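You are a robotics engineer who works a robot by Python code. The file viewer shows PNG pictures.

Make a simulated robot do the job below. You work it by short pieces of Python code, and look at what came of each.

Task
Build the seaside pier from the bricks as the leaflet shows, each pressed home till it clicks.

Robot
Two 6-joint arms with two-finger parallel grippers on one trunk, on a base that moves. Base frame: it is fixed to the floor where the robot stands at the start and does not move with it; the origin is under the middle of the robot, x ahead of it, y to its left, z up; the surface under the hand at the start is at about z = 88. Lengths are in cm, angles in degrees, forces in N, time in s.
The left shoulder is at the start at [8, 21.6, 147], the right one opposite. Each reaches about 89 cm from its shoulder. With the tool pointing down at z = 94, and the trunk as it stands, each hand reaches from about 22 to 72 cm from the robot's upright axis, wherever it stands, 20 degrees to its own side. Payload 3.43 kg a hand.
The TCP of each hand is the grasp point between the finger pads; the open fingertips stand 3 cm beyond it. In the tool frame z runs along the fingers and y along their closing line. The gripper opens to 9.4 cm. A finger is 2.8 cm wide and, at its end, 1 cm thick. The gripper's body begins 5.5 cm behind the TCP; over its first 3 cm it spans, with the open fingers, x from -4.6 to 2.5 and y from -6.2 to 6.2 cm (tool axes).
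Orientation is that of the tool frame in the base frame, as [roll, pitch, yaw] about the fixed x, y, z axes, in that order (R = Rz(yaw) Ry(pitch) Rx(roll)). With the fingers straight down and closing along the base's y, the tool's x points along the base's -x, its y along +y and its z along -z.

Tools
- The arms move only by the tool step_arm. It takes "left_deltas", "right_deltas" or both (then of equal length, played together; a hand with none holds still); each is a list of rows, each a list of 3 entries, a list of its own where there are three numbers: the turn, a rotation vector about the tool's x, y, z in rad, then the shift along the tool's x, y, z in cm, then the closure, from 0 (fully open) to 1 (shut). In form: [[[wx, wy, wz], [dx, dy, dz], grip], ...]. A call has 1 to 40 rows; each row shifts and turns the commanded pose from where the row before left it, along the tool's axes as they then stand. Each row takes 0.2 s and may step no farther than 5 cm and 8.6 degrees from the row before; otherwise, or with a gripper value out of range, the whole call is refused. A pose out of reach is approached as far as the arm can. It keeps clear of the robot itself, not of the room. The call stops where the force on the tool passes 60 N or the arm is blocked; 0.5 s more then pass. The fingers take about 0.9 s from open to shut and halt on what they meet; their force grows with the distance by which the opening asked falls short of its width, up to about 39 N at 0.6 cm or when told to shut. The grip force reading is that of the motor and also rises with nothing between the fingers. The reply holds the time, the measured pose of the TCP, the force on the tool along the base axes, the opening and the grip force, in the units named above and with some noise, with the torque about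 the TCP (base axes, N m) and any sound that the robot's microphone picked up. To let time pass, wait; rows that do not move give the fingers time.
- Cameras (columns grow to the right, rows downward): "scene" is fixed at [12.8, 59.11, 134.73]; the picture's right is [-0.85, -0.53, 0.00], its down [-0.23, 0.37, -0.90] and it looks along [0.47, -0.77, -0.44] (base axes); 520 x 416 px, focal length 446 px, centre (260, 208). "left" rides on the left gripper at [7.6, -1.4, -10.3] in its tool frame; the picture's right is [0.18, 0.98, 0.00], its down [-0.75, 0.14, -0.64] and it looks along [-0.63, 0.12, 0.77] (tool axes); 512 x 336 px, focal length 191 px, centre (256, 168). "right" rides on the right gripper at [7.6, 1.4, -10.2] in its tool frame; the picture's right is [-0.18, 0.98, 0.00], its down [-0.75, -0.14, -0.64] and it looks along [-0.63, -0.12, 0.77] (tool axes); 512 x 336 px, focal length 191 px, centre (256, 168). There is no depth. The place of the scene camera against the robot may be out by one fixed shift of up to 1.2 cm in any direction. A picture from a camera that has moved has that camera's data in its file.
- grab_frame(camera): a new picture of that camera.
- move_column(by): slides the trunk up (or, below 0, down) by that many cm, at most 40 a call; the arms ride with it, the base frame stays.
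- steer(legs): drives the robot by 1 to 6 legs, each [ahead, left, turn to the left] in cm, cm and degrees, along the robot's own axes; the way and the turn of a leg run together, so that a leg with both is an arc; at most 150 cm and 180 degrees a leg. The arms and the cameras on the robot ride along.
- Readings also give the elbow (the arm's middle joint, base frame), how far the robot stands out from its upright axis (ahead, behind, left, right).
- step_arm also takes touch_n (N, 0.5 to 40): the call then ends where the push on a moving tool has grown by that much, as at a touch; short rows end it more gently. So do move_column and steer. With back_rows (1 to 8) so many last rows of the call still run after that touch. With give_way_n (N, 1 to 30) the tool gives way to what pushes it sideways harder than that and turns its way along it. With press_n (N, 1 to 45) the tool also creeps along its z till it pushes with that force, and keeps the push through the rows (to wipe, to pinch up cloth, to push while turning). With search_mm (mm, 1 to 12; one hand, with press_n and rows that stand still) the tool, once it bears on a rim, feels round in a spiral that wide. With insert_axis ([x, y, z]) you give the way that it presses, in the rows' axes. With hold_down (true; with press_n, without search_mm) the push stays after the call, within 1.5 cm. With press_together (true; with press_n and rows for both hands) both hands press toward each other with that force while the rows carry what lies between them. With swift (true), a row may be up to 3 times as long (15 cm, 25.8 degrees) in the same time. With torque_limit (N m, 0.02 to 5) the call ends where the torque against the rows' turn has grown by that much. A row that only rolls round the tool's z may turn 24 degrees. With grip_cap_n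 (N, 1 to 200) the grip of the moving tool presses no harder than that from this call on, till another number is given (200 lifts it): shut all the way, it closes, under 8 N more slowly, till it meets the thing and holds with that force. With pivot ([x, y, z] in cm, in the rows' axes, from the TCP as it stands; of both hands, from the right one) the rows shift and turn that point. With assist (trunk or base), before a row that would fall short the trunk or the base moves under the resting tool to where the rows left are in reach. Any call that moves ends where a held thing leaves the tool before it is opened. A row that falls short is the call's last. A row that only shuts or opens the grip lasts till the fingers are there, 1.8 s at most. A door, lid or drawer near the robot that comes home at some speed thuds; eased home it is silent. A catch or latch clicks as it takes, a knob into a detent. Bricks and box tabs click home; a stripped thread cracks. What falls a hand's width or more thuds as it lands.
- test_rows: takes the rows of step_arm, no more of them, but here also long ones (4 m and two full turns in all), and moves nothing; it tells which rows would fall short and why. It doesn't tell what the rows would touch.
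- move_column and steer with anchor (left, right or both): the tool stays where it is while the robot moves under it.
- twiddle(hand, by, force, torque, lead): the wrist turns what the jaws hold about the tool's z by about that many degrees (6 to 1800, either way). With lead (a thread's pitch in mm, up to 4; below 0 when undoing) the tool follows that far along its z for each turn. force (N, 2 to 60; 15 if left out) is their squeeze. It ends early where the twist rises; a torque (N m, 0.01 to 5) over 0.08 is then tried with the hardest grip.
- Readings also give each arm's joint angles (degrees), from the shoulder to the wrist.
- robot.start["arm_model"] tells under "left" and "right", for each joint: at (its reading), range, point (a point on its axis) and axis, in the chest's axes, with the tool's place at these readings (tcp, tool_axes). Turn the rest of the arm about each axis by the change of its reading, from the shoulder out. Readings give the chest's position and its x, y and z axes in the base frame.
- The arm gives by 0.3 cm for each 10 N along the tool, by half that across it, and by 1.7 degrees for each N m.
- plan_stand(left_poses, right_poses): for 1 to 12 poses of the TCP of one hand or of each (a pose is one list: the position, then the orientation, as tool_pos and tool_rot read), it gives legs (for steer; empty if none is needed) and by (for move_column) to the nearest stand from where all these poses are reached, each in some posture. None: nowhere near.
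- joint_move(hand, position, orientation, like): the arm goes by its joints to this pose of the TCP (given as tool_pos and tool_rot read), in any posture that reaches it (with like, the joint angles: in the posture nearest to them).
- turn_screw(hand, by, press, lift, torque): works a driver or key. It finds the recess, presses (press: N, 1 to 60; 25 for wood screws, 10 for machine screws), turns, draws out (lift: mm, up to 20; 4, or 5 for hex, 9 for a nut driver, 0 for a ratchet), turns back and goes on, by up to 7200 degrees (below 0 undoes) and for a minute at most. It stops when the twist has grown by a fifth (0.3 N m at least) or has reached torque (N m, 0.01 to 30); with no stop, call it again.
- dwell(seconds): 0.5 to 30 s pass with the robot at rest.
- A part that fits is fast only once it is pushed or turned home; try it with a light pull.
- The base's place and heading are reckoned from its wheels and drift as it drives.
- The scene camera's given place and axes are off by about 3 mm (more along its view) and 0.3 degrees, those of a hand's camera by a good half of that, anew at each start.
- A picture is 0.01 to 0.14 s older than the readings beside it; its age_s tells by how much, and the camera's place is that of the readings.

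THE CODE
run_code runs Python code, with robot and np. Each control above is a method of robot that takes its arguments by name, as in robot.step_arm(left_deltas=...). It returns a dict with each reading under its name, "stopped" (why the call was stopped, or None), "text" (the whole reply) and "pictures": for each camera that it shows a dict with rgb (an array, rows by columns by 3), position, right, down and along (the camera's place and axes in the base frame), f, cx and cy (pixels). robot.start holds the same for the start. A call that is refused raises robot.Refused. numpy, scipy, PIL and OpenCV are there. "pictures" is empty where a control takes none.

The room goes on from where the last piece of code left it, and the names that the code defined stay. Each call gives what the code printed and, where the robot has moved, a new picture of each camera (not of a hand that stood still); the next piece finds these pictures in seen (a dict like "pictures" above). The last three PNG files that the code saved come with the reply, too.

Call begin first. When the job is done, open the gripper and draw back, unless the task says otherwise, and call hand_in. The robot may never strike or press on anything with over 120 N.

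Request:
begin()

```text
The code runs in /workdir/runs/start0.
time: 0.0
left_tool_pos: [64.96, 8.83, 109.47]
left_tool_rot: [-180.0, 0.0, 180.0]
left_wrist_force: [-0.1, -0.2, 0.9]
left_torque: [-0.01, 0.0, 0.02]
left_width: 9.42
left_grip_force: 0.1
left_joint angles: [-12.6, 42.5, 0.0, 67.3, 0.0, -109.8, 12.6]
left_elbow: [34.58, 15.56, 122.73]
right_tool_pos: [42.66, -31.64, 100.02]
right_tool_rot: [180.0, 0.0, 180.0]
right_wrist_force: [-0.1, 0.1, -0.1]
right_torque: [0.0, 0.0, -0.03]
right_width: 9.39
right_grip_force: 0.2
right_joint angles: [16.3, 3.0, 0.0, 111.0, 0.0, -114.0, -16.3]
right_elbow: [13.51, -22.93, 110.69]
trunk travel left (down, up): [-80.1, 3.9]
robot x, y, heading: [0.03, 0.14, 0.1]
stands out: [69.6, 33.2, 30.4, 37.9]
chest position: [0.11, 0.01, 146.98]
chest axes: [[1.0, 0.0, -0.0003], [0.0, 1.0, 0.0], [0.0003, 0.0, 1.0]]
at 0 s; pictures: scene, right, left
```

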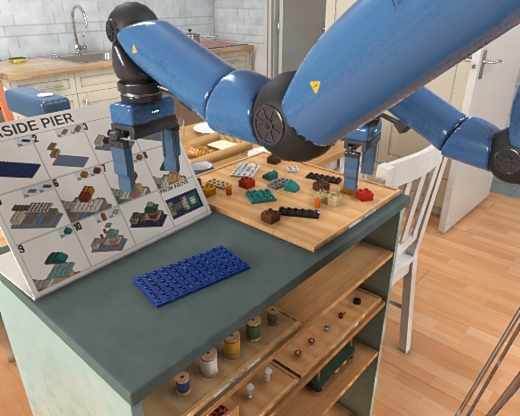

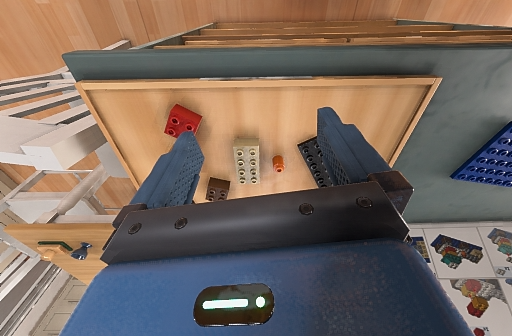

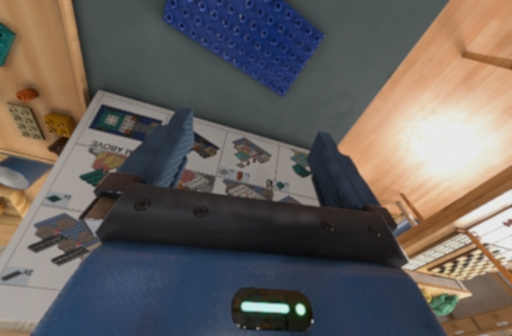

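```python
from PIL import Image
import cv2, json
print(robot.start.keys())
for k,v in robot.start['pictures'].items():
    print(k,{a:(b if a!='rgb' else b.shape) for a,b in v.items()})
print(robot.start['arm_model'])
im=Image.fromarray(robot.start['pictures']['scene']['rgb'])
im.crop((0,90,240,310)).resize((1200,1100),Image.LANCZOS).save('a.png')
im.crop((180,130,420,260)).resize((1440,780),Image.LANCZOS).save('b.png')
```

```text
dict_keys(['stopped', 'text', 'time', 'left_tool_pos', 'left_tool_rot', 'left_wrist_force', 'left_torque', 'left_width', 'left_grip_force', 'left_joint angles', 'left_elbow', 'right_tool_pos', 'right_tool_rot', 'right_wrist_force', 'right_torque', 'right_width', 'right_grip_force', 'right_joint angles', 'right_elbow', 'trunk travel left (down, up)', 'robot x, y, heading', 'stands out', 'chest position', 'chest axes', 'pictures', 'arm_model'])
scene {'position': array([ 12.8 ,  59.11, 134.73]), 'right': array([-0.8505, -0.5259,  0.    ]), 'down': array([-0.229 ,  0.3703, -0.9003]), 'along': array([ 0.4735, -0.7657, -0.4353]), 'f': 446.2, 'cx': 260.0, 'cy': 208.0, 'age_s': 0.056, 'rgb': (416, 520, 3)}
right {'position': array([ 35.05, -30.33, 110.08]), 'right': array([ 1.842e-01,  9.829e-01, -4.000e-04]), 'down': array([ 0.7533, -0.141 ,  0.6424]), 'along': array([ 0.6314, -0.1186, -0.7663]), 'f': 190.6, 'cx': 256.0, 'cy': 168.0, 'age_s': 0.055, 'rgb': (336, 512, 3)}
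left {'position': array([ 57.4 ,   7.42, 119.66]), 'right': array([-1.846e-01,  9.828e-01, -8.000e-04]), 'down': array([0.7532, 0.142 , 0.6423]), 'along': array([ 0.6314,  0.1179, -0.7664]), 'f': 190.6, 'cx': 256.0, 'cy': 168.0, 'age_s': 0.045, 'rgb': (336, 512, 3)}
{'left': {'at': [-12.61, 42.49, 0.0, 67.31, -0.01, -109.81, 12.57], 'range': [[-107.0, 107.0], [-66.0, 124.0], [0.0, 0.0], [2.0, 147.0], [-164.0, 164.0], [-115.0, 115.0], [-172.0, 172.0]], 'point': [[7.96, 21.57, 10.21], [7.96, 21.57, 0.02], [15.13, 19.97, -7.99], [34.52, 15.63, -24.2], [45.08, 13.27, -24.24], [64.9, 8.83, -16.91], [64.9, 8.83, -23.91]], 'axis': [[-0.0003, 0.0, 1.0], [-0.2183, -0.9759, 0.0], [0.0, 0.0, 0.0], [-0.2183, -0.9759, 0.0], [-0.9181, 0.2054, -0.339], [-0.2182, -0.9759, -0.0002], [-0.0002, -0.0002, 1.0]], 'slides': [False, False, False, False, False, False, False], 'tcp': [64.91, 8.84, -37.41], 'tool_axes': [[-1.0, 0.0006, -0.0002], [0.0006, 1.0, 0.0002], [0.0002, 0.0002, -1.0]]}, 'right': {'at': [16.27, 3.01, 0.0, 111.0, -0.02, -113.99, -16.31], 'range': [[-107.0, 107.0], [-66.0, 124.0], [0.0, 0.0], [2.0, 147.0], [-164.0, 164.0], [-115.0, 115.0], [-172.0, 172.0]], 'point': [[7.96, -21.56, 10.21], [7.96, -21.56, 0.02], [8.51, -21.72, -10.83], [13.35, -23.13, -35.97], [23.71, -26.15, -35.22], [42.64, -31.67, -26.42], [42.64, -31.68, -33.42]], 'axis': [[0.0003, 0.0, -1.0], [-0.2802, -0.96, 0.0], [0.0, 0.0, 0.0], [-0.2802, -0.96, 0.0], [0.8767, -0.2559, 0.4072], [-0.2803, -0.9599, 0.0003], [0.0006, -0.0005, -1.0]], 'slides': [False, False, False, False, False, False, False], 'tcp': [42.65, -31.69, -46.92], 'tool_axes': [[-1.0, -0.0005, -0.0006], [-0.0005, 1.0, -0.0005], [0.0006, -0.0005, -1.0]]}}
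at 0 s; pictures: a.png, b.png
```

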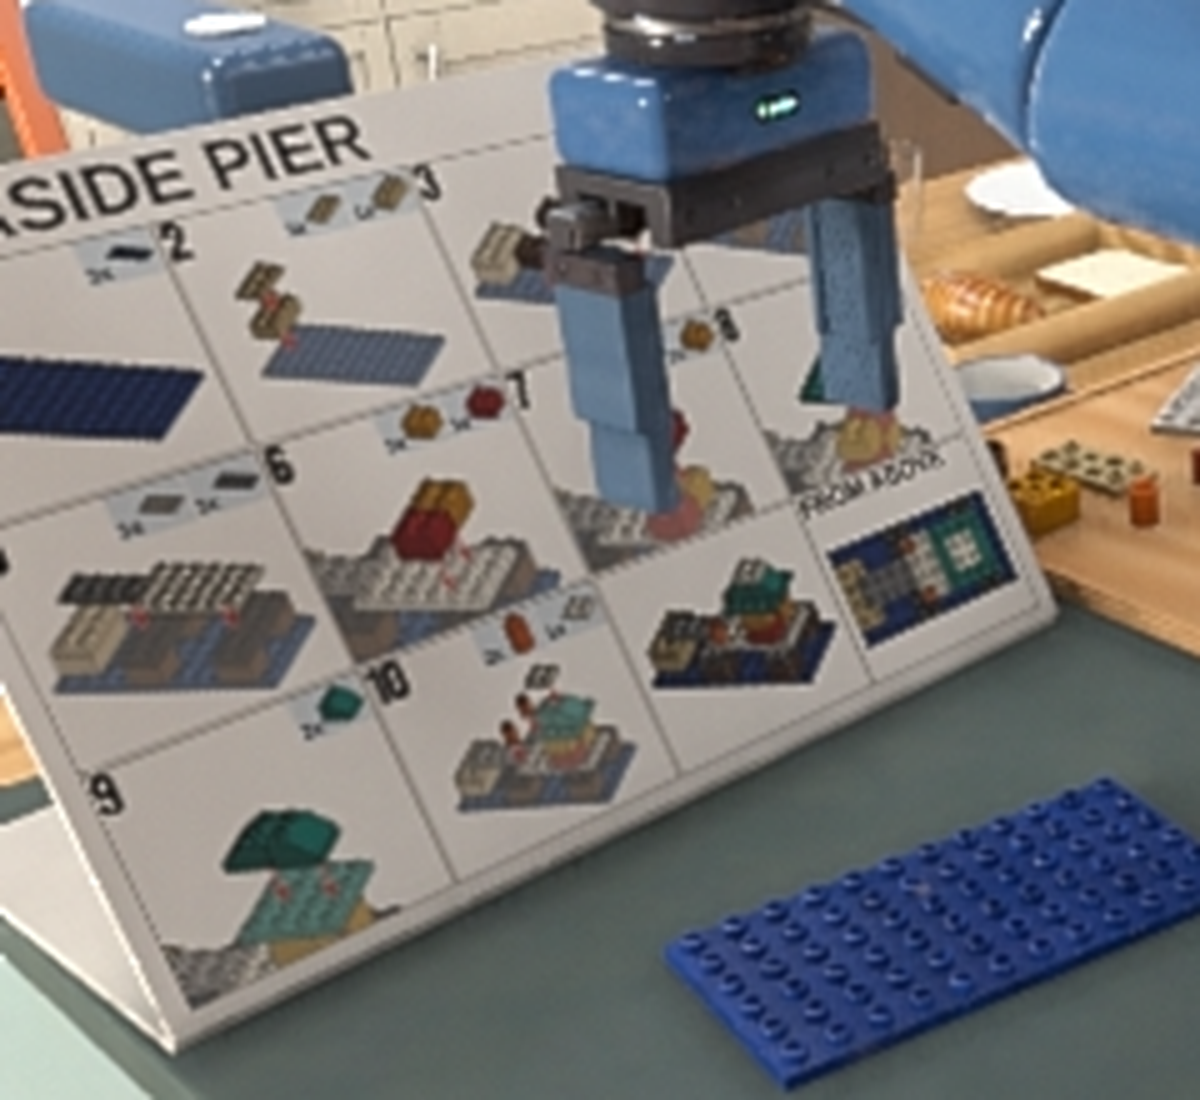

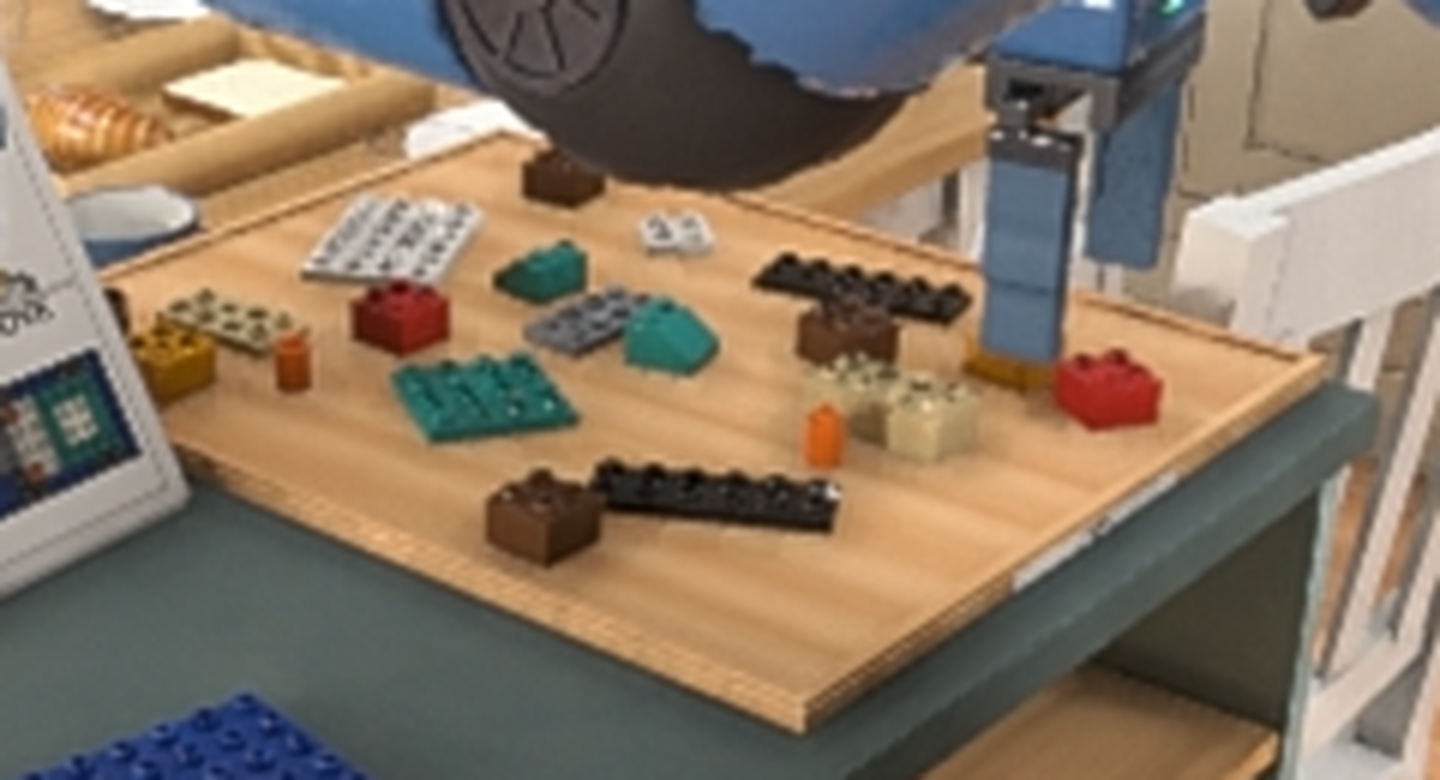

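```python
from scipy.spatial.transform import Rotation as Rot
import time
S=dict(robot.start)
def upd(r):
    for k,v in r.items():
        if k not in('pictures',): S[k]=v
    return r
def Rm(rpy): return Rot.from_euler('xyz',rpy,degrees=True).as_matrix()
def rpy(R): return Rot.from_matrix(R).as_euler('xyz',degrees=True)
def pose(h): return np.array(S[h+'_tool_pos'],float),Rm(S[h+'_tool_rot'])
def ray(c,u,v):
    d=np.array(c['along'])+np.array(c['right'])*(u-c['cx'])/c['f']+np.array(c['down'])*(v-c['cy'])/c['f']
    return d/np.linalg.norm(d)
def bp(c,u,v,z):
    d=ray(c,u,v); p=np.array(c['position']); return p+d*(z-p[2])/d[2]
def proj(c,P):
    q=np.atleast_2d(P)-np.array(c['position'])
    z=q@np.array(c['along'])
    return np.stack([c['cx']+c['f']*(q@np.array(c['right']))/z,c['cy']+c['f']*(q@np.array(c['down']))/z],-1)
def tri(obs):
    A=np.zeros((3,3));b=np.zeros(3)
    for c,u,v in obs:
        d=ray(c,u,v);M=np.eye(3)-np.outer(d,d);A+=M;b+=M@np.array(c['position'])
    return np.linalg.solve(A,b)
np.set_printoptions(precision=2,suppress=True,linewidth=160)
P0=robot.start['pictures'];sc=P0['scene']
for n,(u,v) in dict(leafBL=(35,300),leafBR=(211,212),pl1=(134,280),pl2=(221,245),pl3=(250,267),pl4=(157,307),tray1=(314,251),tray2=(401,190),tray3=(263,153),tab1=(133,404),tab2=(409,197)).items():
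    print(n,bp(sc,u,v,88))
for n,(u,v) in dict(leafBR=(98,91),pl=(283,95),pl2=(324,36),pl3=(164,18)).items(): print(n,bp(P0['left'],u,v,88))
print(tri([(sc,211,212),(P0['left'],98,91)]))
```

```text
leafBL [77.16 27.19 88.  ]
leafBR [ 72.33 -15.16  88.  ]
pl1 [67.27 14.24 88.  ]
pl2 [61.26 -4.03 88.  ]
pl3 [51.77 -0.32 88.  ]
pl4 [58.35 17.75 88.  ]
tray1 [ 43.99 -11.93  88.  ]
tray2 [ 37.86 -51.79  88.  ]
tray3 [ 84.27 -58.3   88.  ]
tab1 [47.39 33.61 88.  ]
tab2 [ 34.87 -48.4   88.  ]
leafBR [ 72.23 -15.87  88.  ]
pl [67.31 13.76 88.  ]
pl2 [58.55 17.09 88.  ]
pl3 [60.58 -4.24 88.  ]
[ 72.53 -15.84  87.73]
at 0 s; pictures: none, as the robot has not moved
```

```python
L=P0['left']
n1=np.cross(ray(sc,211,212),ray(sc,181,141)); n2=np.cross(ray(L,98,91),ray(L,0,268))
e=np.cross(n1,n2);e/=np.linalg.norm(e);print(e)
GR={'left':0.0,'right':0.0}
def mkrows(p0,R0,p1,R1,grip,step=3.0,astep=7.0,n=None):
    rv=Rot.from_matrix(R0.T@R1).as_rotvec()
    if n is None: n=max(1,int(np.ceil(max(np.linalg.norm(p1-p0)/step,np.degrees(np.linalg.norm(rv))/astep))))
    rows=[];R=R0.copy();dR=Rot.from_rotvec(rv/n).as_matrix()
    for i in range(n):
        rows.append([list(map(float,rv/n)),list(map(float,R.T@(p1-p0)/n)),float(grip)]);R=R@dR
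    return rows
def brief(r,h):
    print(h,'t',r['time'],'pos',r[h+'_tool_pos'],'rot',r[h+'_tool_rot'],'F',r[h+'_wrist_force'],'w',r[h+'_width'],'g',r[h+'_grip_force'],'STOP' if r['stopped'] else '',r['stopped'] or '')
def move(h,p=None,R=None,grip=None,step=3.0,astep=7.0,v=True,**kw):
    p0,R0=pose(h)
    p=p0 if p is None else np.array(p,float); R=R0 if R is None else R
    if grip is not None: GR[h]=grip
    rows=mkrows(p0,R0,p,R,GR[h],step,astep)
    for i in range(0,len(rows),40):
        r=upd(robot.step_arm(**{h+'_deltas':rows[i:i+40]},**kw))
        if r['stopped']: break
    if v: brief(r,h)
    return r
def test(h,p,R):
    p0,R0=pose(h)
    r=robot.test_rows(**{h+'_deltas':mkrows(p0,R0,np.array(p,float),R,GR[h],5,8)[:40]})
    print(r['text']); return r
def Rz(a): return Rot.from_euler('z',a,degrees=True).as_matrix()
def Ry(a): return Rot.from_euler('y',a,degrees=True).as_matrix()
def Rx(a): return Rot.from_euler('x',a,degrees=True).as_matrix()
RD=np.diag([-1.,1,-1])
def down(yaw=0,tilt=0): return Rz(yaw)@Ry(-tilt)@RD
print(down(0,30)[:,2])
test('left',[55,12,108],down(-6,45))
```

```text
[0.3  0.13 0.94]
[ 0.5   0.   -0.87]
every row is in reach
at 0 s; pictures: scene
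```

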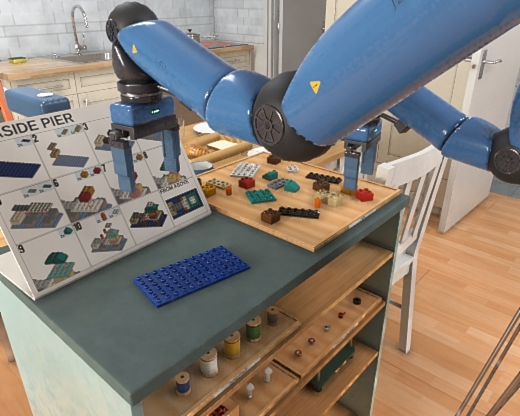

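```python
r=move('left',[62,7,113],down(-6,48))
def grab(cam):
    r=robot.grab_frame(camera=cam); return r['pictures'][cam]
def show(c,name,box=None,s=2,rot=False):
    im=Image.fromarray(c['rgb'] if isinstance(c,dict) else c)
    if box: im=im.crop(box)
    im=im.resize((int(im.width*s),int(im.height*s)),Image.LANCZOS)
    if rot: im=im.rotate(180)
    im.save(name)
c=grab('left');show(c,'a.png',s=3,rot=True)
```

```text
left t 1.9 pos [62.0, 6.92, 112.98] rot [179.9, 48.0, 173.8] F [-0.2, -0.2, 0.1] w 9.42 g 0.1
at 2 s; pictures: scene, left, a.png
```

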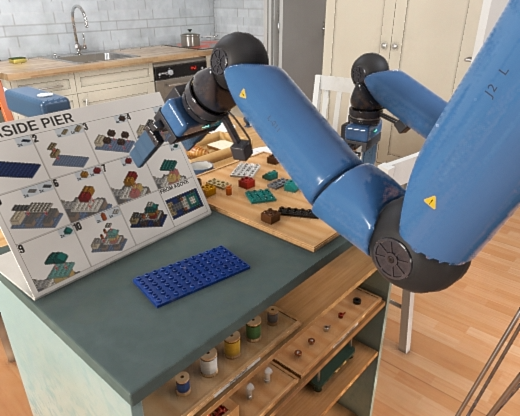

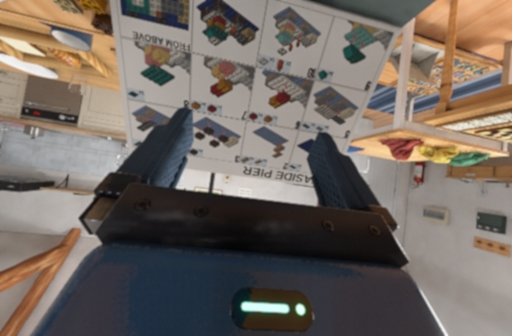

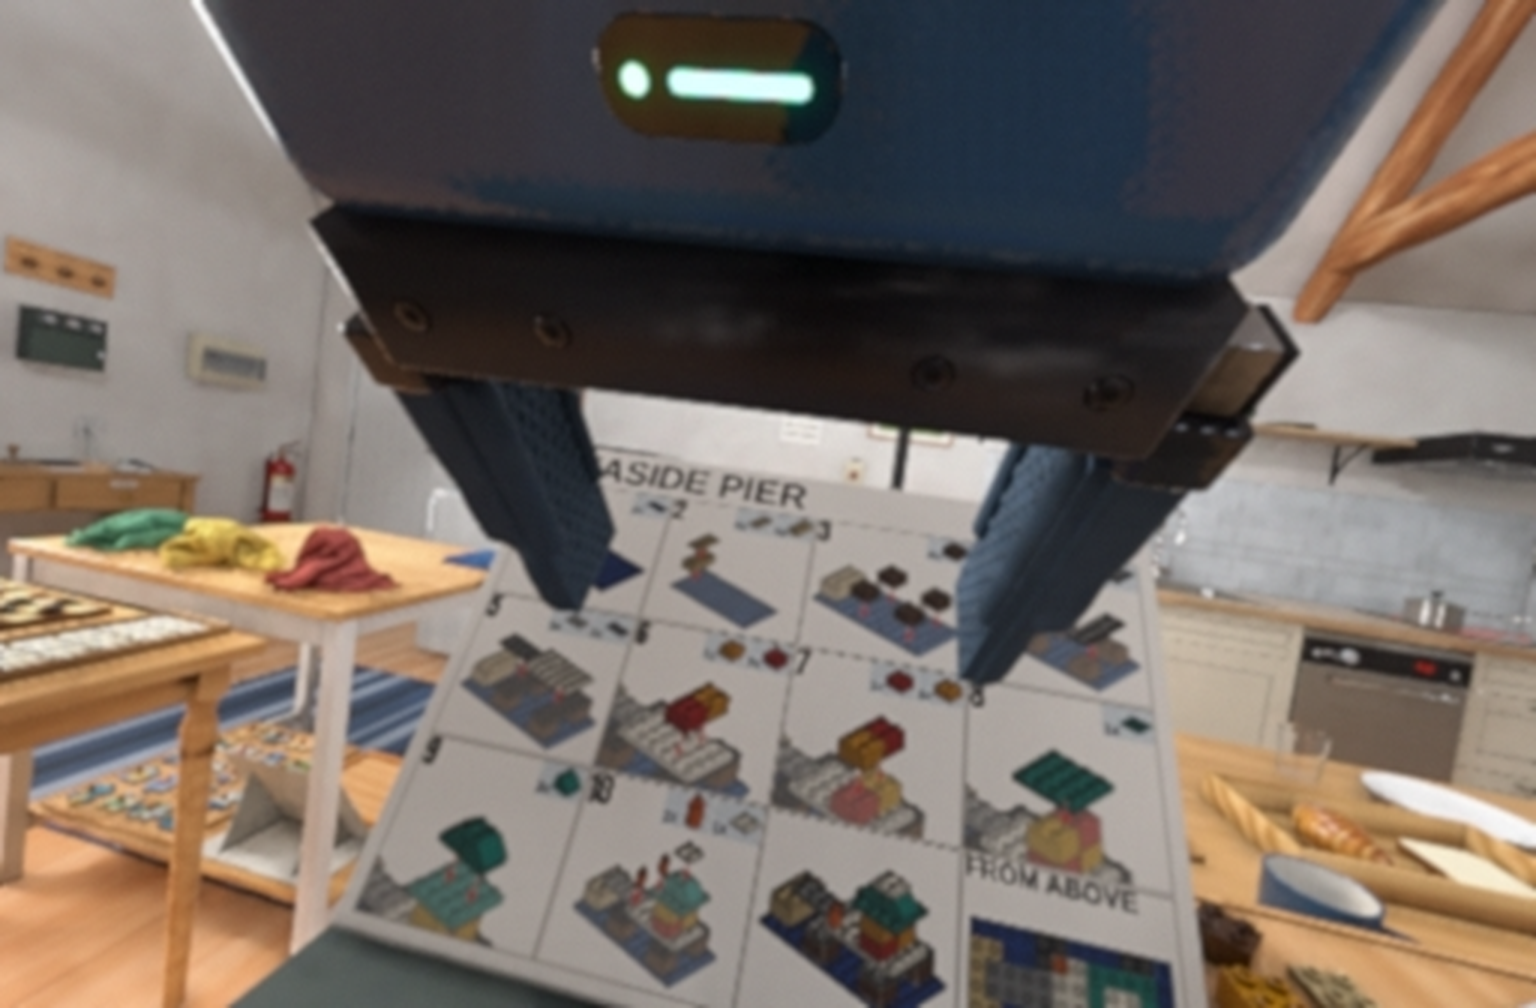

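```python
cL1=c
pts=[]
for (a,b) in [((32,133.6),(288,169.3)),((51.6,179.4),(300,129.3)),((71.6,224),(316,79.3)),((158.6,190.6),(191,52.7)),((35,300),(402.7,27.7))]:
    p=tri([(sc,*a),(cL1,*b)]);pts.append(p);print(p,proj(sc,p),proj(cL1,p))
pts.append(np.array([72.53,-15.84,87.9]))
pts=np.array(pts);m=pts.mean(0);n=np.linalg.svd(pts-m)[2][2];n=n*np.sign(n[2]);print(m,n,(pts-m)@n)
LP,LN=m,n
r=move('left',[45,28,112],down(20,20))
```

```text
[ 89.36  13.89 111.73] [[ 32.01 133.14]] [[288.15 168.97]]
[ 85.45  14.49 103.92] [[ 51.4  178.48]] [[300.3  128.46]]
[81.17 15.18 96.14] [[ 71.19 223.19]] [[316.25  78.27]]
[79.55 -6.   95.51] [[158.   189.49]] [[190.89  50.77]]
[77.97 26.87 87.66] [[ 34.22 299.06]] [[403.28  26.09]]
[81.    8.1  97.14] [-0.87  0.1   0.48] [ 0.28  0.01  0.08 -0.91 -0.05  0.59]
left t 4.5 pos [45.16, 27.79, 111.73] rot [-179.9, 20.6, -159.9] F [0.1, -0.6, -0.5] w 9.42 g 0.0
at 4 s; pictures: scene, left
```

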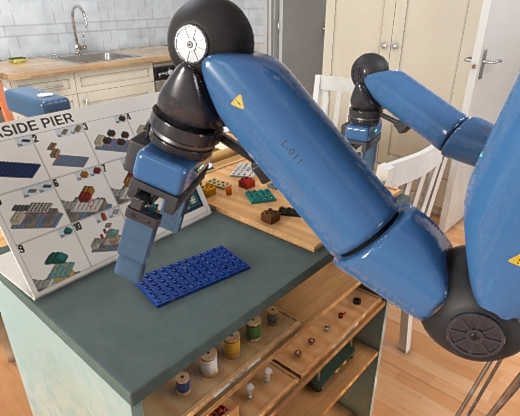

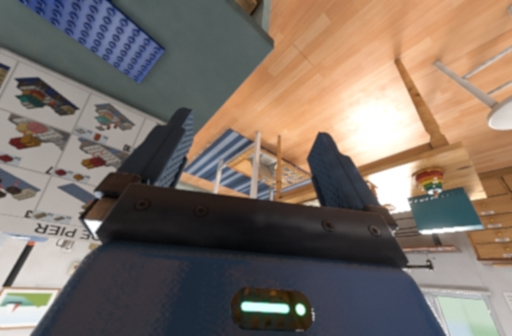

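```python
r=move('left',[36,46,110],down(55,15))
```

```text
left t 4.7 pos [45.17, 27.8, 111.69] rot [-180.0, 20.6, -159.9] F [0.6, 0.0, -1.1] w 9.42 g 0.1
at 5 s; pictures: scene
```

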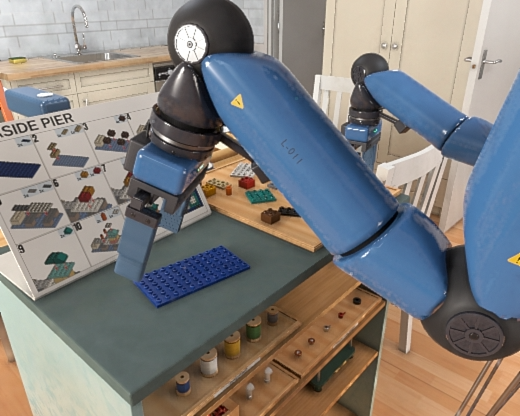

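```python
print(r['text'])
test('left',[36,46,110],down(55,15))
```

```text
time: 4.7
left_tool_pos: [45.17, 27.8, 111.69]
left_tool_rot: [-180.0, 20.6, -159.9]
left_wrist_force: [0.6, 0.0, -1.1]
left_torque: [-0.03, 0.0, 0.05]
left_width: 9.42
left_grip_force: 0.1
left_joint angles: [7.2, 3.0, 0.0, 132.2, -4.9, -115.0, 9.9]
left_elbow: [13.4, 22.51, 111.12]
left hand out of reach, approached as far as the arm can: row 1 (row 1: joint 5 at its end (1 is at the shoulder); short by 3.0 cm and 5.0 degrees)
right_tool_pos: [42.69, -31.65, 99.99]
right_tool_rot: [180.0, 0.0, 180.0]
right_wrist_force: [-0.2, 0.1, -0.2]
right_torque: [0.01, 0.0, 0.01]
right_width: 9.39
right_grip_force: 0.0
right_joint angles: [16.3, 3.0, 0.0, 110.9, 0.0, -113.9, -16.3]
right_elbow: [13.51, -22.93, 110.69]
left joints allow a turn about the tool's z of: [180.0, -160.0]
trunk travel left (down, up): [-80.1, 3.9]
robot x, y, heading: [0.03, 0.14, 0.1]
stands out: [49.3, 33.2, 34.2, 37.9]
chest position: [0.12, -0.0, 146.98]
chest axes: [[1.0, 0.0, -0.0003], [0.0, 1.0, 0.0002], [0.0003, -0.0002, 1.0]]
left hand would fall short: row 1, 3 (row 1: joint 5 at its end (1 is at the shoulder); short by 1.0 cm and 2.0 degrees; no clear posture reaches the last pose from here; it does with the base -10.0 cm ahead and 0.0 to the left; it does with the tool turned by [-8.0, -12.0, -4.0] degrees about the base axes; with assist the robot looks for a place from which the rows are in reach)
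at 5 s; pictures: scene
```

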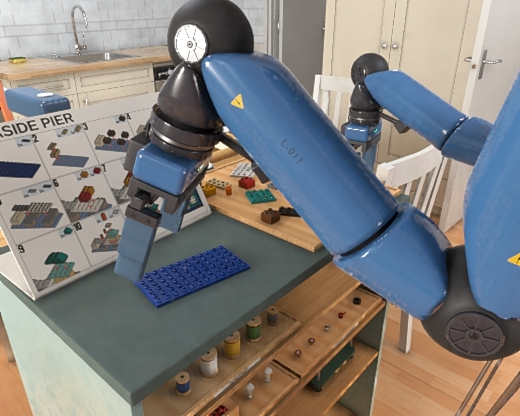

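```python
from scipy.optimize import least_squares
AM=robot.start['arm_model']
def fk(h,q,chest=None,allp=False):
    m=AM[h];R=np.eye(3);t=np.zeros(3);ps=[]
    for i in range(7):
        a=np.array(m['axis'][i]);p=np.array(m['point'][i])
        ps.append(R@p+t)
        if i==2: continue
        Ri=Rot.from_rotvec(a/np.linalg.norm(a)*np.radians(q[i]-m['at'][i])).as_matrix()
        t=t+R@(p-Ri@p);R=R@Ri
    c=np.array(S['chest position'] if chest is None else chest);A=np.array(S['chest axes']).T
    P=c+A@(R@np.array(m['tcp'])+t);RR=A@R@np.array(m['tool_axes']).T
    if allp: return P,RR,[c+A@x for x in ps]
    return P,RR
IDX=[0,1,3,4,5,6]
def ik(h,p,R,q0=None,chest=None):
    q0=np.array(S[h+'_joint angles'] if q0 is None else q0,float);rg=np.array(AM[h]['range'])[IDX]
    def f(x):
        q=np.zeros(7);q[IDX]=x;P,RR=fk(h,q,chest)
        return np.r_[P-p,20*Rot.from_matrix(RR@R.T).as_rotvec()]
    s=least_squares(f,np.clip(q0[IDX],rg[:,0]+.01,rg[:,1]-.01),bounds=(rg[:,0],rg[:,1]))
    q=np.zeros(7);q[IDX]=s.x
    return q,np.linalg.norm(s.fun)
for h in('left','right'):
    P,RR=fk(h,S[h+'_joint angles']);print(P,S[h+'_tool_pos'],rpy(RR),S[h+'_tool_rot'])
def brief(r,h):
    ex=[l for l in r['text'].split('\n') if not any(l.startswith(k) for k in('time','left_','right_','trunk travel','robot x','stands out','chest','left joints allow','right joints allow'))]
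    print(h,'t',r['time'],'pos',r[h+'_tool_pos'],'rot',r[h+'_tool_rot'],'F',r[h+'_wrist_force'],'w',r[h+'_width'],'g',r[h+'_grip_force'],'STOP '+r['stopped'] if r['stopped'] else '',' | '.join(ex))
for z in(89,94,100,106,112):
    print(z,[ (r_,round(ik('right',np.array([8+r_,-21.6,z]),down(0))[1],1)) for r_ in range(20,75,5)])
for p,R in [([45,45,104],down(35,10)),([25,60,100],down(60,0)),([15,60,100],down(80,0))]: print(ik('left',np.array(p),R))
```

```text
[ 45.21  27.87 111.74] [45.17, 27.8, 111.69] [-179.99   20.59 -160.03] [-180.0, 20.6, -159.9]
[ 42.76 -31.69  99.98] [42.69, -31.65, 99.99] [179.99   0.   180.  ] [180.0, 0.0, 180.0]
89 [(20, np.float64(0.0)), (25, np.float64(0.0)), (30, np.float64(0.0)), (35, np.float64(0.0)), (40, np.float64(0.0)), (45, np.float64(0.0)), (50, np.float64(0.0)), (55, np.float64(0.0)), (60, np.float64(1.7)), (65, np.float64(5.0)), (70, np.float64(8.5))]
94 [(20, np.float64(0.0)), (25, np.float64(0.0)), (30, np.float64(0.0)), (35, np.float64(0.0)), (40, np.float64(0.0)), (45, np.float64(0.0)), (50, np.float64(0.0)), (55, np.float64(0.0)), (60, np.float64(0.0)), (65, np.float64(3.1)), (70, np.float64(6.6))]
100 [(20, np.float64(0.0)), (25, np.float64(0.0)), (30, np.float64(0.0)), (35, np.float64(0.0)), (40, np.float64(0.0)), (45, np.float64(0.0)), (50, np.float64(0.0)), (55, np.float64(0.0)), (60, np.float64(0.0)), (65, np.float64(1.3)), (70, np.float64(4.7))]
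106 [(20, np.float64(2.2)), (25, np.float64(2.9)), (30, np.float64(3.2)), (35, np.float64(3.1)), (40, np.float64(2.6)), (45, np.float64(1.6)), (50, np.float64(0.1)), (55, np.float64(0.0)), (60, np.float64(0.0)), (65, np.float64(0.0)), (70, np.float64(3.2))]
112 [(20, np.float64(6.3)), (25, np.float64(6.0)), (30, np.float64(6.3)), (35, np.float64(6.3)), (40, np.float64(5.9)), (45, np.float64(5.0)), (50, np.float64(3.5)), (55, np.float64(1.3)), (60, np.float64(0.0)), (65, np.float64(0.0)), (70, np.float64(2.1))]
(array([  32.16,   11.  ,    0.  ,  107.78,   -0.51, -108.8 ,    2.63]), np.float64(2.815965438173304e-11))
(array([  66.24,   11.87,    0.  ,   99.62,    0.01, -111.51,   -6.24]), np.float64(1.6968694069646407e-14))
(array([  79.79,    7.41,    0.  ,  105.49,    0.  , -112.91,    0.2 ]), np.float64(9.127249983342216e-11))
at 5 s; pictures: none, as the robot has not moved
```

```python
r=move('left',[47,30,105],down(20,20))
r=move('left',[44,46,103],down(55,20))
```

```text
left t 5.9 pos [46.94, 30.28, 105.22] rot [-180.0, 19.9, -160.0] F [0.8, 0.4, -0.1] w 9.42 g 0.0  
left t 7.5 pos [43.88, 45.83, 102.98] rot [179.9, 19.8, -125.1] F [0.0, 0.5, 0.0] w 9.42 g 0.0
at 7 s; pictures: scene, left
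```

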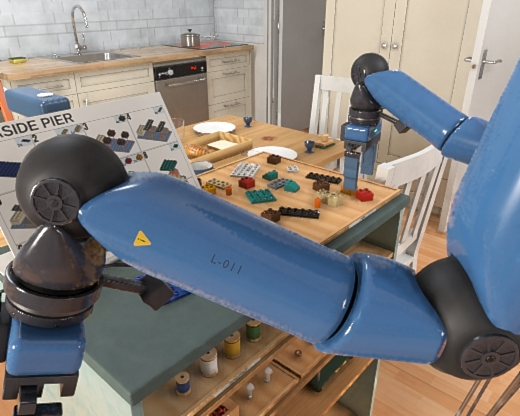

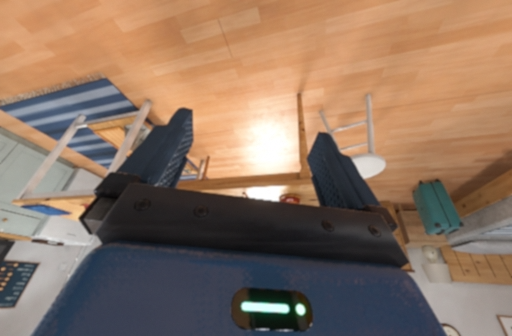

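```python
r=move('left',[24,56,96],down(65,0))
ex=np.cross([0,0,1],LN);ex/=np.linalg.norm(ex);ey=np.cross(LN,ex);print(ex,ey)
def plane_pt(c,u,v):
    d=ray(c,u,v);p=np.array(c['position']);return p+d*((LP-p)@LN)/(d@LN)
def rectify(c,x0,x1,y0,y1,s,O=None,ex_=None,ey_=None,interp=cv2.INTER_CUBIC):
    O=LP if O is None else O; a=ex if ex_ is None else ex_; b=ey if ey_ is None else ey_
    X,Y=np.meshgrid(np.arange(x0,x1,1/s),np.arange(y1,y0,-1/s))
    P=O+X[...,None]*a+Y[...,None]*b
    uv=proj(c,P.reshape(-1,3)).reshape(X.shape+(2,)).astype(np.float32)-0.5
    return cv2.remap(c['rgb'],uv[...,0],uv[...,1],interp)
cs=grab('scene')
Image.fromarray(rectify(cs,-22,26,-12,24,30)).save('a.png')
```

```text
left t 9.7 pos [24.1, 56.06, 95.94] rot [-179.8, 0.2, -115.3] F [-0.1, 0.5, 0.6] w 9.42 g 0.0  
[-0.11 -0.99  0.  ] [ 0.48 -0.05  0.88]
at 10 s; pictures: scene, left, a.png
```

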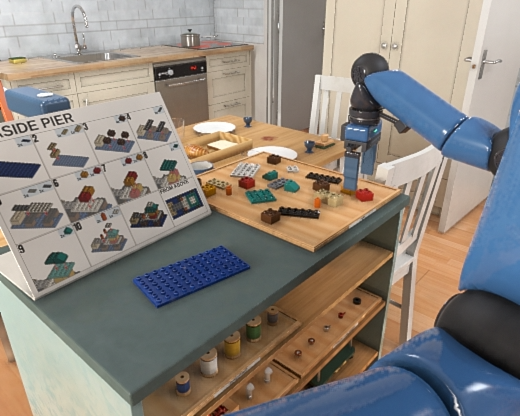

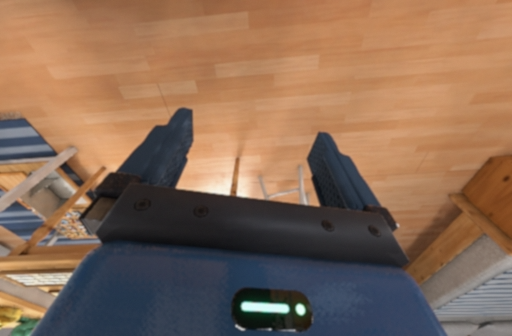

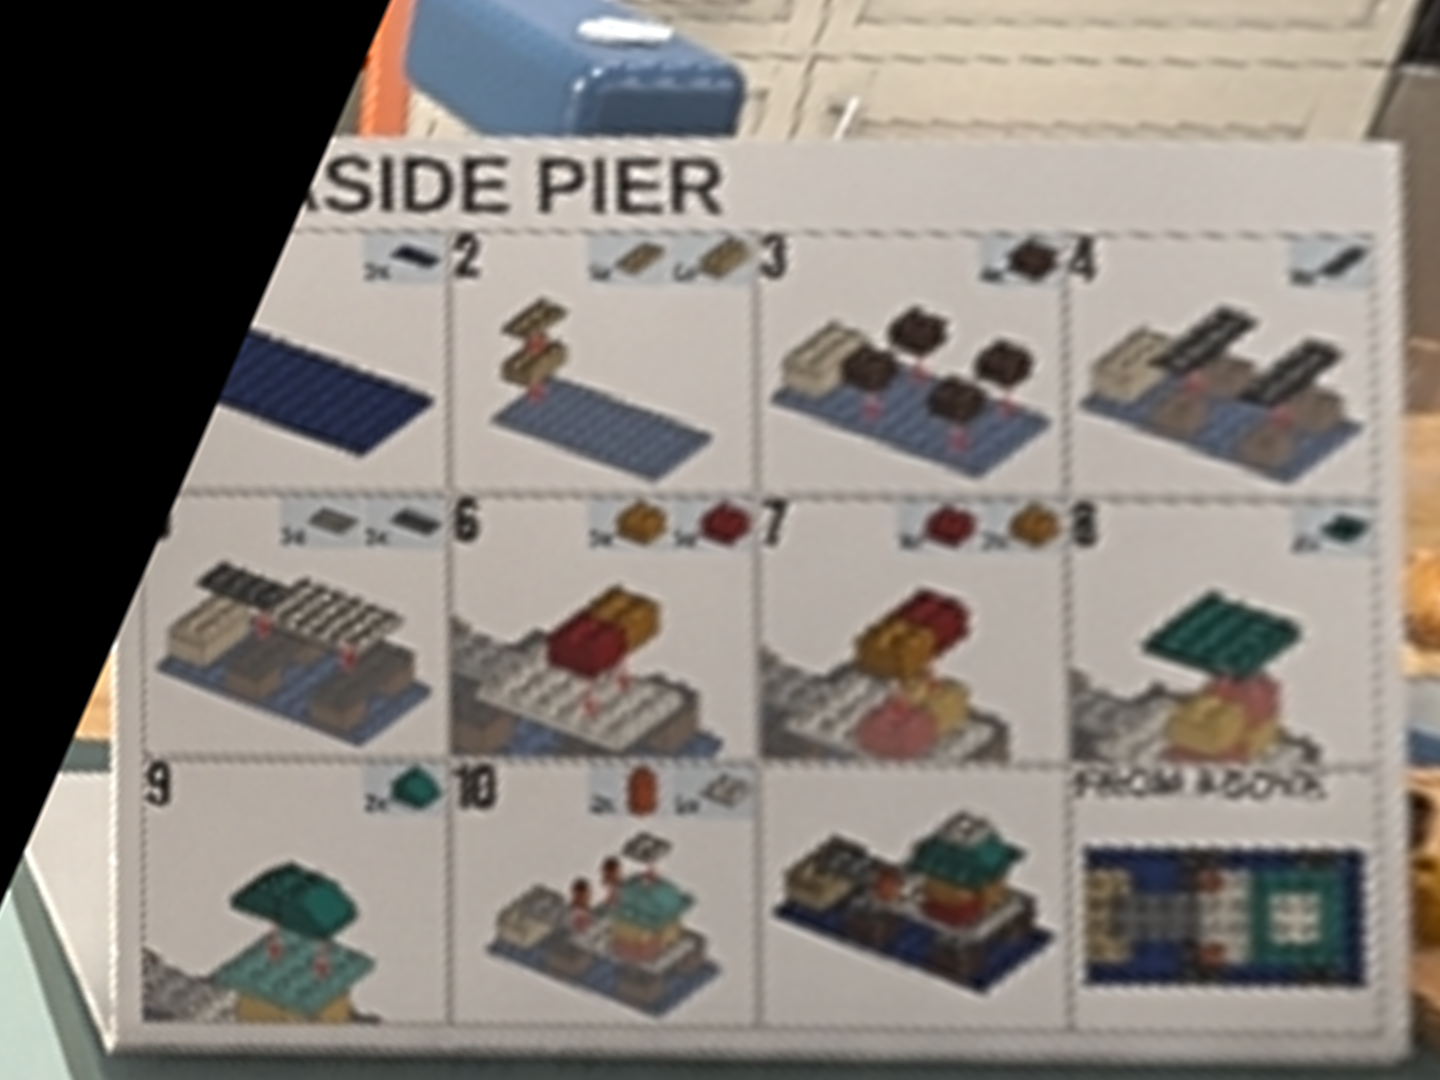

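```python
pos,R=pose('right');c=robot.start['pictures']['right']
R0=Rm(robot.start['right_tool_rot'])
CAMT={}
for h in('left','right'):
    c=robot.start['pictures'][h];R0=Rm(robot.start[h+'_tool_rot']);p0=np.array(robot.start[h+'_tool_pos'])
    CAMT[h]=(R0.T@(c['position']-p0),R0.T@np.array([c['right'],c['down'],c['along']]).T);print(CAMT[h])
def viewpose(X,Y,yaw,tilt,uv=(256,75),clear=3.5):
    R=down(yaw,tilt);t,A=CAMT['right']
    d=R@A@np.array([(uv[0]-256)/190.6,(uv[1]-168)/190.6,1]);d/=np.linalg.norm(d)
    T=LP+X*ex+Y*ey
    tips=np.array([[a,b,3] for a in(-1.4,1.4) for b in(-5.8,5.8)]+[[a,b,-5.5] for a in(-4.6,2.5) for b in(-6.2,6.2)])
    for D in np.arange(12,40,.25):
        p=T-D*d-R@t
        if (((p+tips@R.T)-LP)@LN).min()>=clear and (p+tips@R.T)[:,2].min()>91: break
    return p,R,D
cols=[-12.1,-1.9,8.5,18.8];rows_=[11.9,3,-5.8]
for dz in(0,-15):
  print(dz)
  for Y in rows_:
    for X in cols:
        p,R,D=viewpose(X,Y,3 if X>0 else 12,50);q,e=ik('right',p,R,chest=[0.1,0,147+dz]);print(X,Y,p,D,round(e,1),q)
```

```text
(array([  7.56,  -1.41, -10.19]), array([[ 0.18, -0.75, -0.63],
       [ 0.98,  0.14,  0.12],
       [ 0.  , -0.64,  0.77]]))
(array([  7.61,   1.31, -10.06]), array([[-0.18, -0.75, -0.63],
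       [ 0.98, -0.14, -0.12],
       [ 0.  , -0.64,  0.77]]))
0
-12.1 11.9 [ 82.92  17.96 115.79] 20.0 3.2 [-30.87  68.8    0.    12.48 -24.5  -31.78  32.76]
-1.9 11.9 [ 81.77   7.83 115.79] 20.0 0.0 [-24.12  55.52   0.    40.05 -12.71 -46.93  16.62]
8.5 11.9 [ 81.1   -1.68 115.46] 19.25 0.0 [-18.38  46.2    0.    57.65 -14.22 -55.74  18.15]
18.8 11.9 [ 79.94 -11.92 115.46] 19.25 0.0 [ -8.92  39.18   0.    70.76  -5.22 -60.21   6.42]
-12.1 3 [ 78.68  18.45 107.98] 20.0 2.6 [-33.12  62.3    0.    12.49 -31.66 -28.18  41.88]
-1.9 3 [ 77.53   8.31 107.98] 20.0 0.0 [-26.19  45.6    0.    45.36 -15.98 -42.98  21.06]
8.5 3 [ 76.86  -1.2  107.65] 19.25 0.0 [-20.2   36.7    0.    61.08 -17.09 -50.37  22.35]
18.8 3 [ 75.7  -11.44 107.65] 19.25 0.0 [-10.16  29.38   0.    73.66  -6.81 -53.46   8.68]
-12.1 -5.8 [ 74.49  18.92 100.26] 20.0 3.0 [-35.42  55.71   0.    12.49 -40.79 -24.25  53.23]
-1.9 -5.8 [ 73.34   8.79 100.26] 20.0 0.0 [-28.49  39.27   0.    43.1  -21.93 -35.58  28.9 ]
8.5 -5.8 [72.66 -0.73 99.93] 19.25 0.0 [-22.25  29.7    0.    59.25 -21.85 -42.71  29.07]
18.8 -5.8 [ 71.5  -10.96  99.93] 19.25 0.0 [-11.58  21.66   0.    72.1   -9.38 -44.47  12.26]
-15
-12.1 11.9 [ 82.92  17.96 115.79] 20.0 1.1 [-31.21  81.28   0.    12.48 -19.93 -45.44  26.47]
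-1.9 11.9 [ 81.77   7.83 115.79] 20.0 0.0 [-24.12  62.15   0.    53.84 -10.06 -66.97  11.83]
8.5 11.9 [ 81.1   -1.68 115.46] 19.25 0.0 [-18.38  55.11   0.    68.09 -12.16 -74.59  13.31]
18.8 11.9 [ 79.94 -11.92 115.46] 19.25 0.0 [ -8.92  49.57   0.    79.8   -4.61 -79.57   4.65]
-12.1 3 [ 78.68  18.45 107.98] 20.0 0.0 [-33.62  65.01   0.    33.56 -20.82 -52.54  27.32]
-1.9 3 [ 77.53   8.31 107.98] 20.0 0.0 [-26.19  49.35   0.    65.37 -11.84 -66.08  14.09]
8.5 3 [ 76.86  -1.2  107.65] 19.25 0.0 [-20.2   42.78   0.    77.61 -13.75 -72.2   15.53]
18.8 3 [ 75.7  -11.44 107.65] 19.25 0.0 [-10.15  37.08   0.    88.52  -5.64 -75.9    5.99]
-12.1 -5.8 [ 74.49  18.92 100.26] 20.0 0.0 [-36.09  53.16   0.    43.79 -23.38 -51.96  30.96]
-1.9 -5.8 [ 73.34   8.79 100.26] 20.0 0.0 [-28.49  38.94   0.    70.84 -14.28 -61.74  17.65]
8.5 -5.8 [72.66 -0.73 99.93] 19.25 0.0 [-22.25  32.15   0.    82.32 -15.93 -66.93  19.04]
18.8 -5.8 [ 71.5  -10.96  99.93] 19.25 0.0 [-11.57  25.87   0.    92.95  -7.01 -69.3    8.03]
at 10 s; pictures: none, as the robot has not moved
```

```python
TRAYV=[grab('right')]
move('right',[55,-24,104],down(0,25));TRAYV.append(grab('right'))
move('right',[65,-12,105],down(3,50))
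LV={}
p,R,D=viewpose(18.8,-5.8,-3,50);move('right',p,R)
c=grab('right');LV[(2,3)]=[c]
Image.fromarray(rectify(c,12,25,-11,0,100)).save('a.png')
```

```text
right t 11.3 pos [55.22, -23.9, 104.14] rot [-180.0, 24.9, 179.8] F [-0.4, -0.2, 0.0] w 9.39 g 0.1  
right t 13.1 pos [64.84, -12.07, 104.91] rot [179.9, 50.0, -176.7] F [0.0, -1.3, 0.7] w 9.39 g 0.0  
right t 14.4 pos [72.11, -10.95, 99.56] rot [179.9, 50.0, 176.8] F [0.3, 0.2, 0.5] w 9.39 g 0.0
at 14 s; pictures: scene, right, a.png
```

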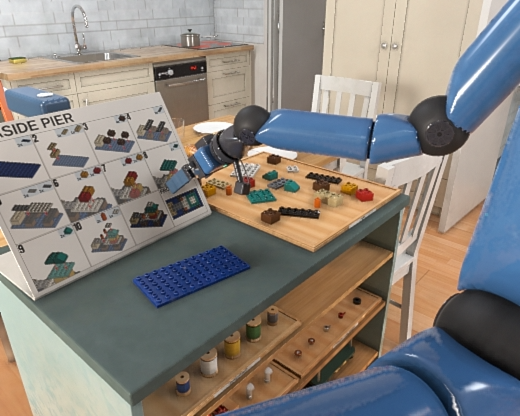

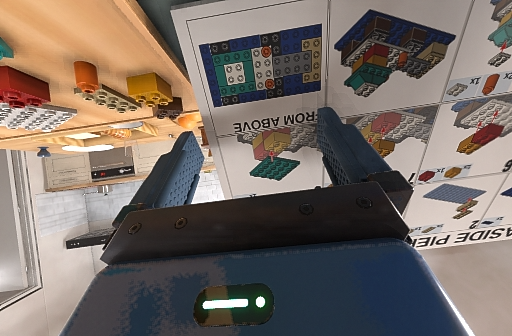

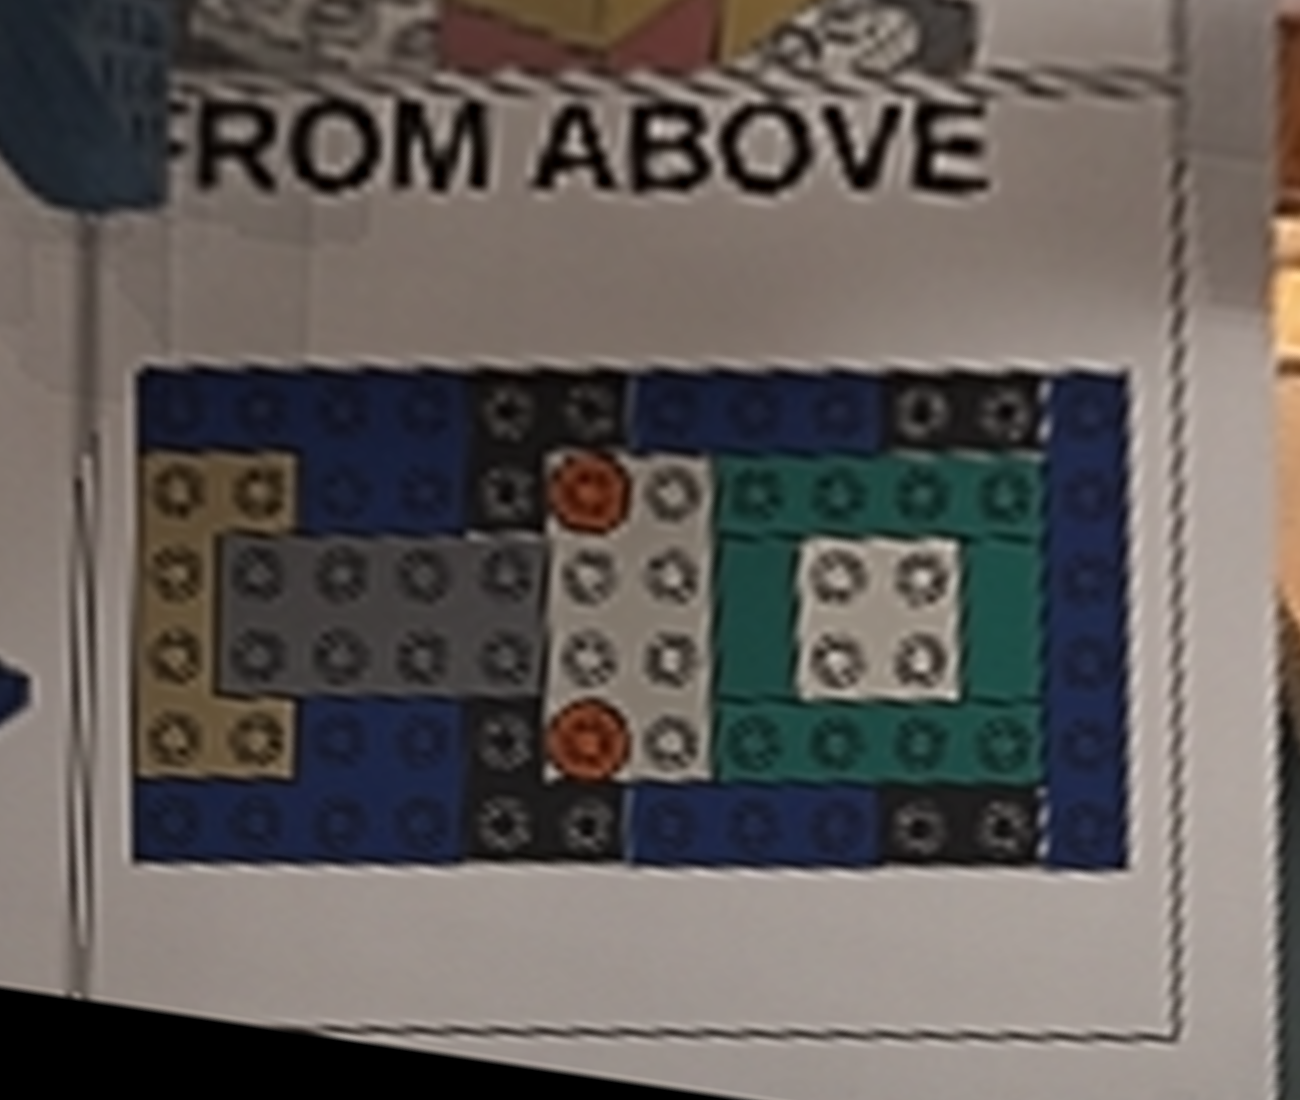

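```python
for i,j in[(2,2),(2,1),(1,1),(1,2),(1,3),(0,3),(0,2),(0,1)]:
    p,R,D=viewpose(cols[j],rows_[i],[0,3,0,-3][j],50,uv=(256,85));move('right',p,R,v=False)
    LV[(i,j)]=[grab('right')]
def pan(i,j,s=70): return rectify(LV[(i,j)][0],cols[j]-5.6,cols[j]+5.6,rows_[i]-5,rows_[i]+5,s)
def gam(a,g=0.7): return (255*(a/255.)**g).astype(np.uint8)
Image.fromarray(gam(np.hstack([pan(0,1),pan(0,2)]))).save('a.png')
Image.fromarray(gam(np.vstack([np.hstack([pan(0,3),pan(1,1)]),np.hstack([pan(1,2),pan(1,3)])]))).save('b.png')
Image.fromarray(gam(np.hstack([pan(2,1),pan(2,2)]))).save('c.png')
```

```text
at 25 s; pictures: scene, right, a.png, b.png, c.png
```

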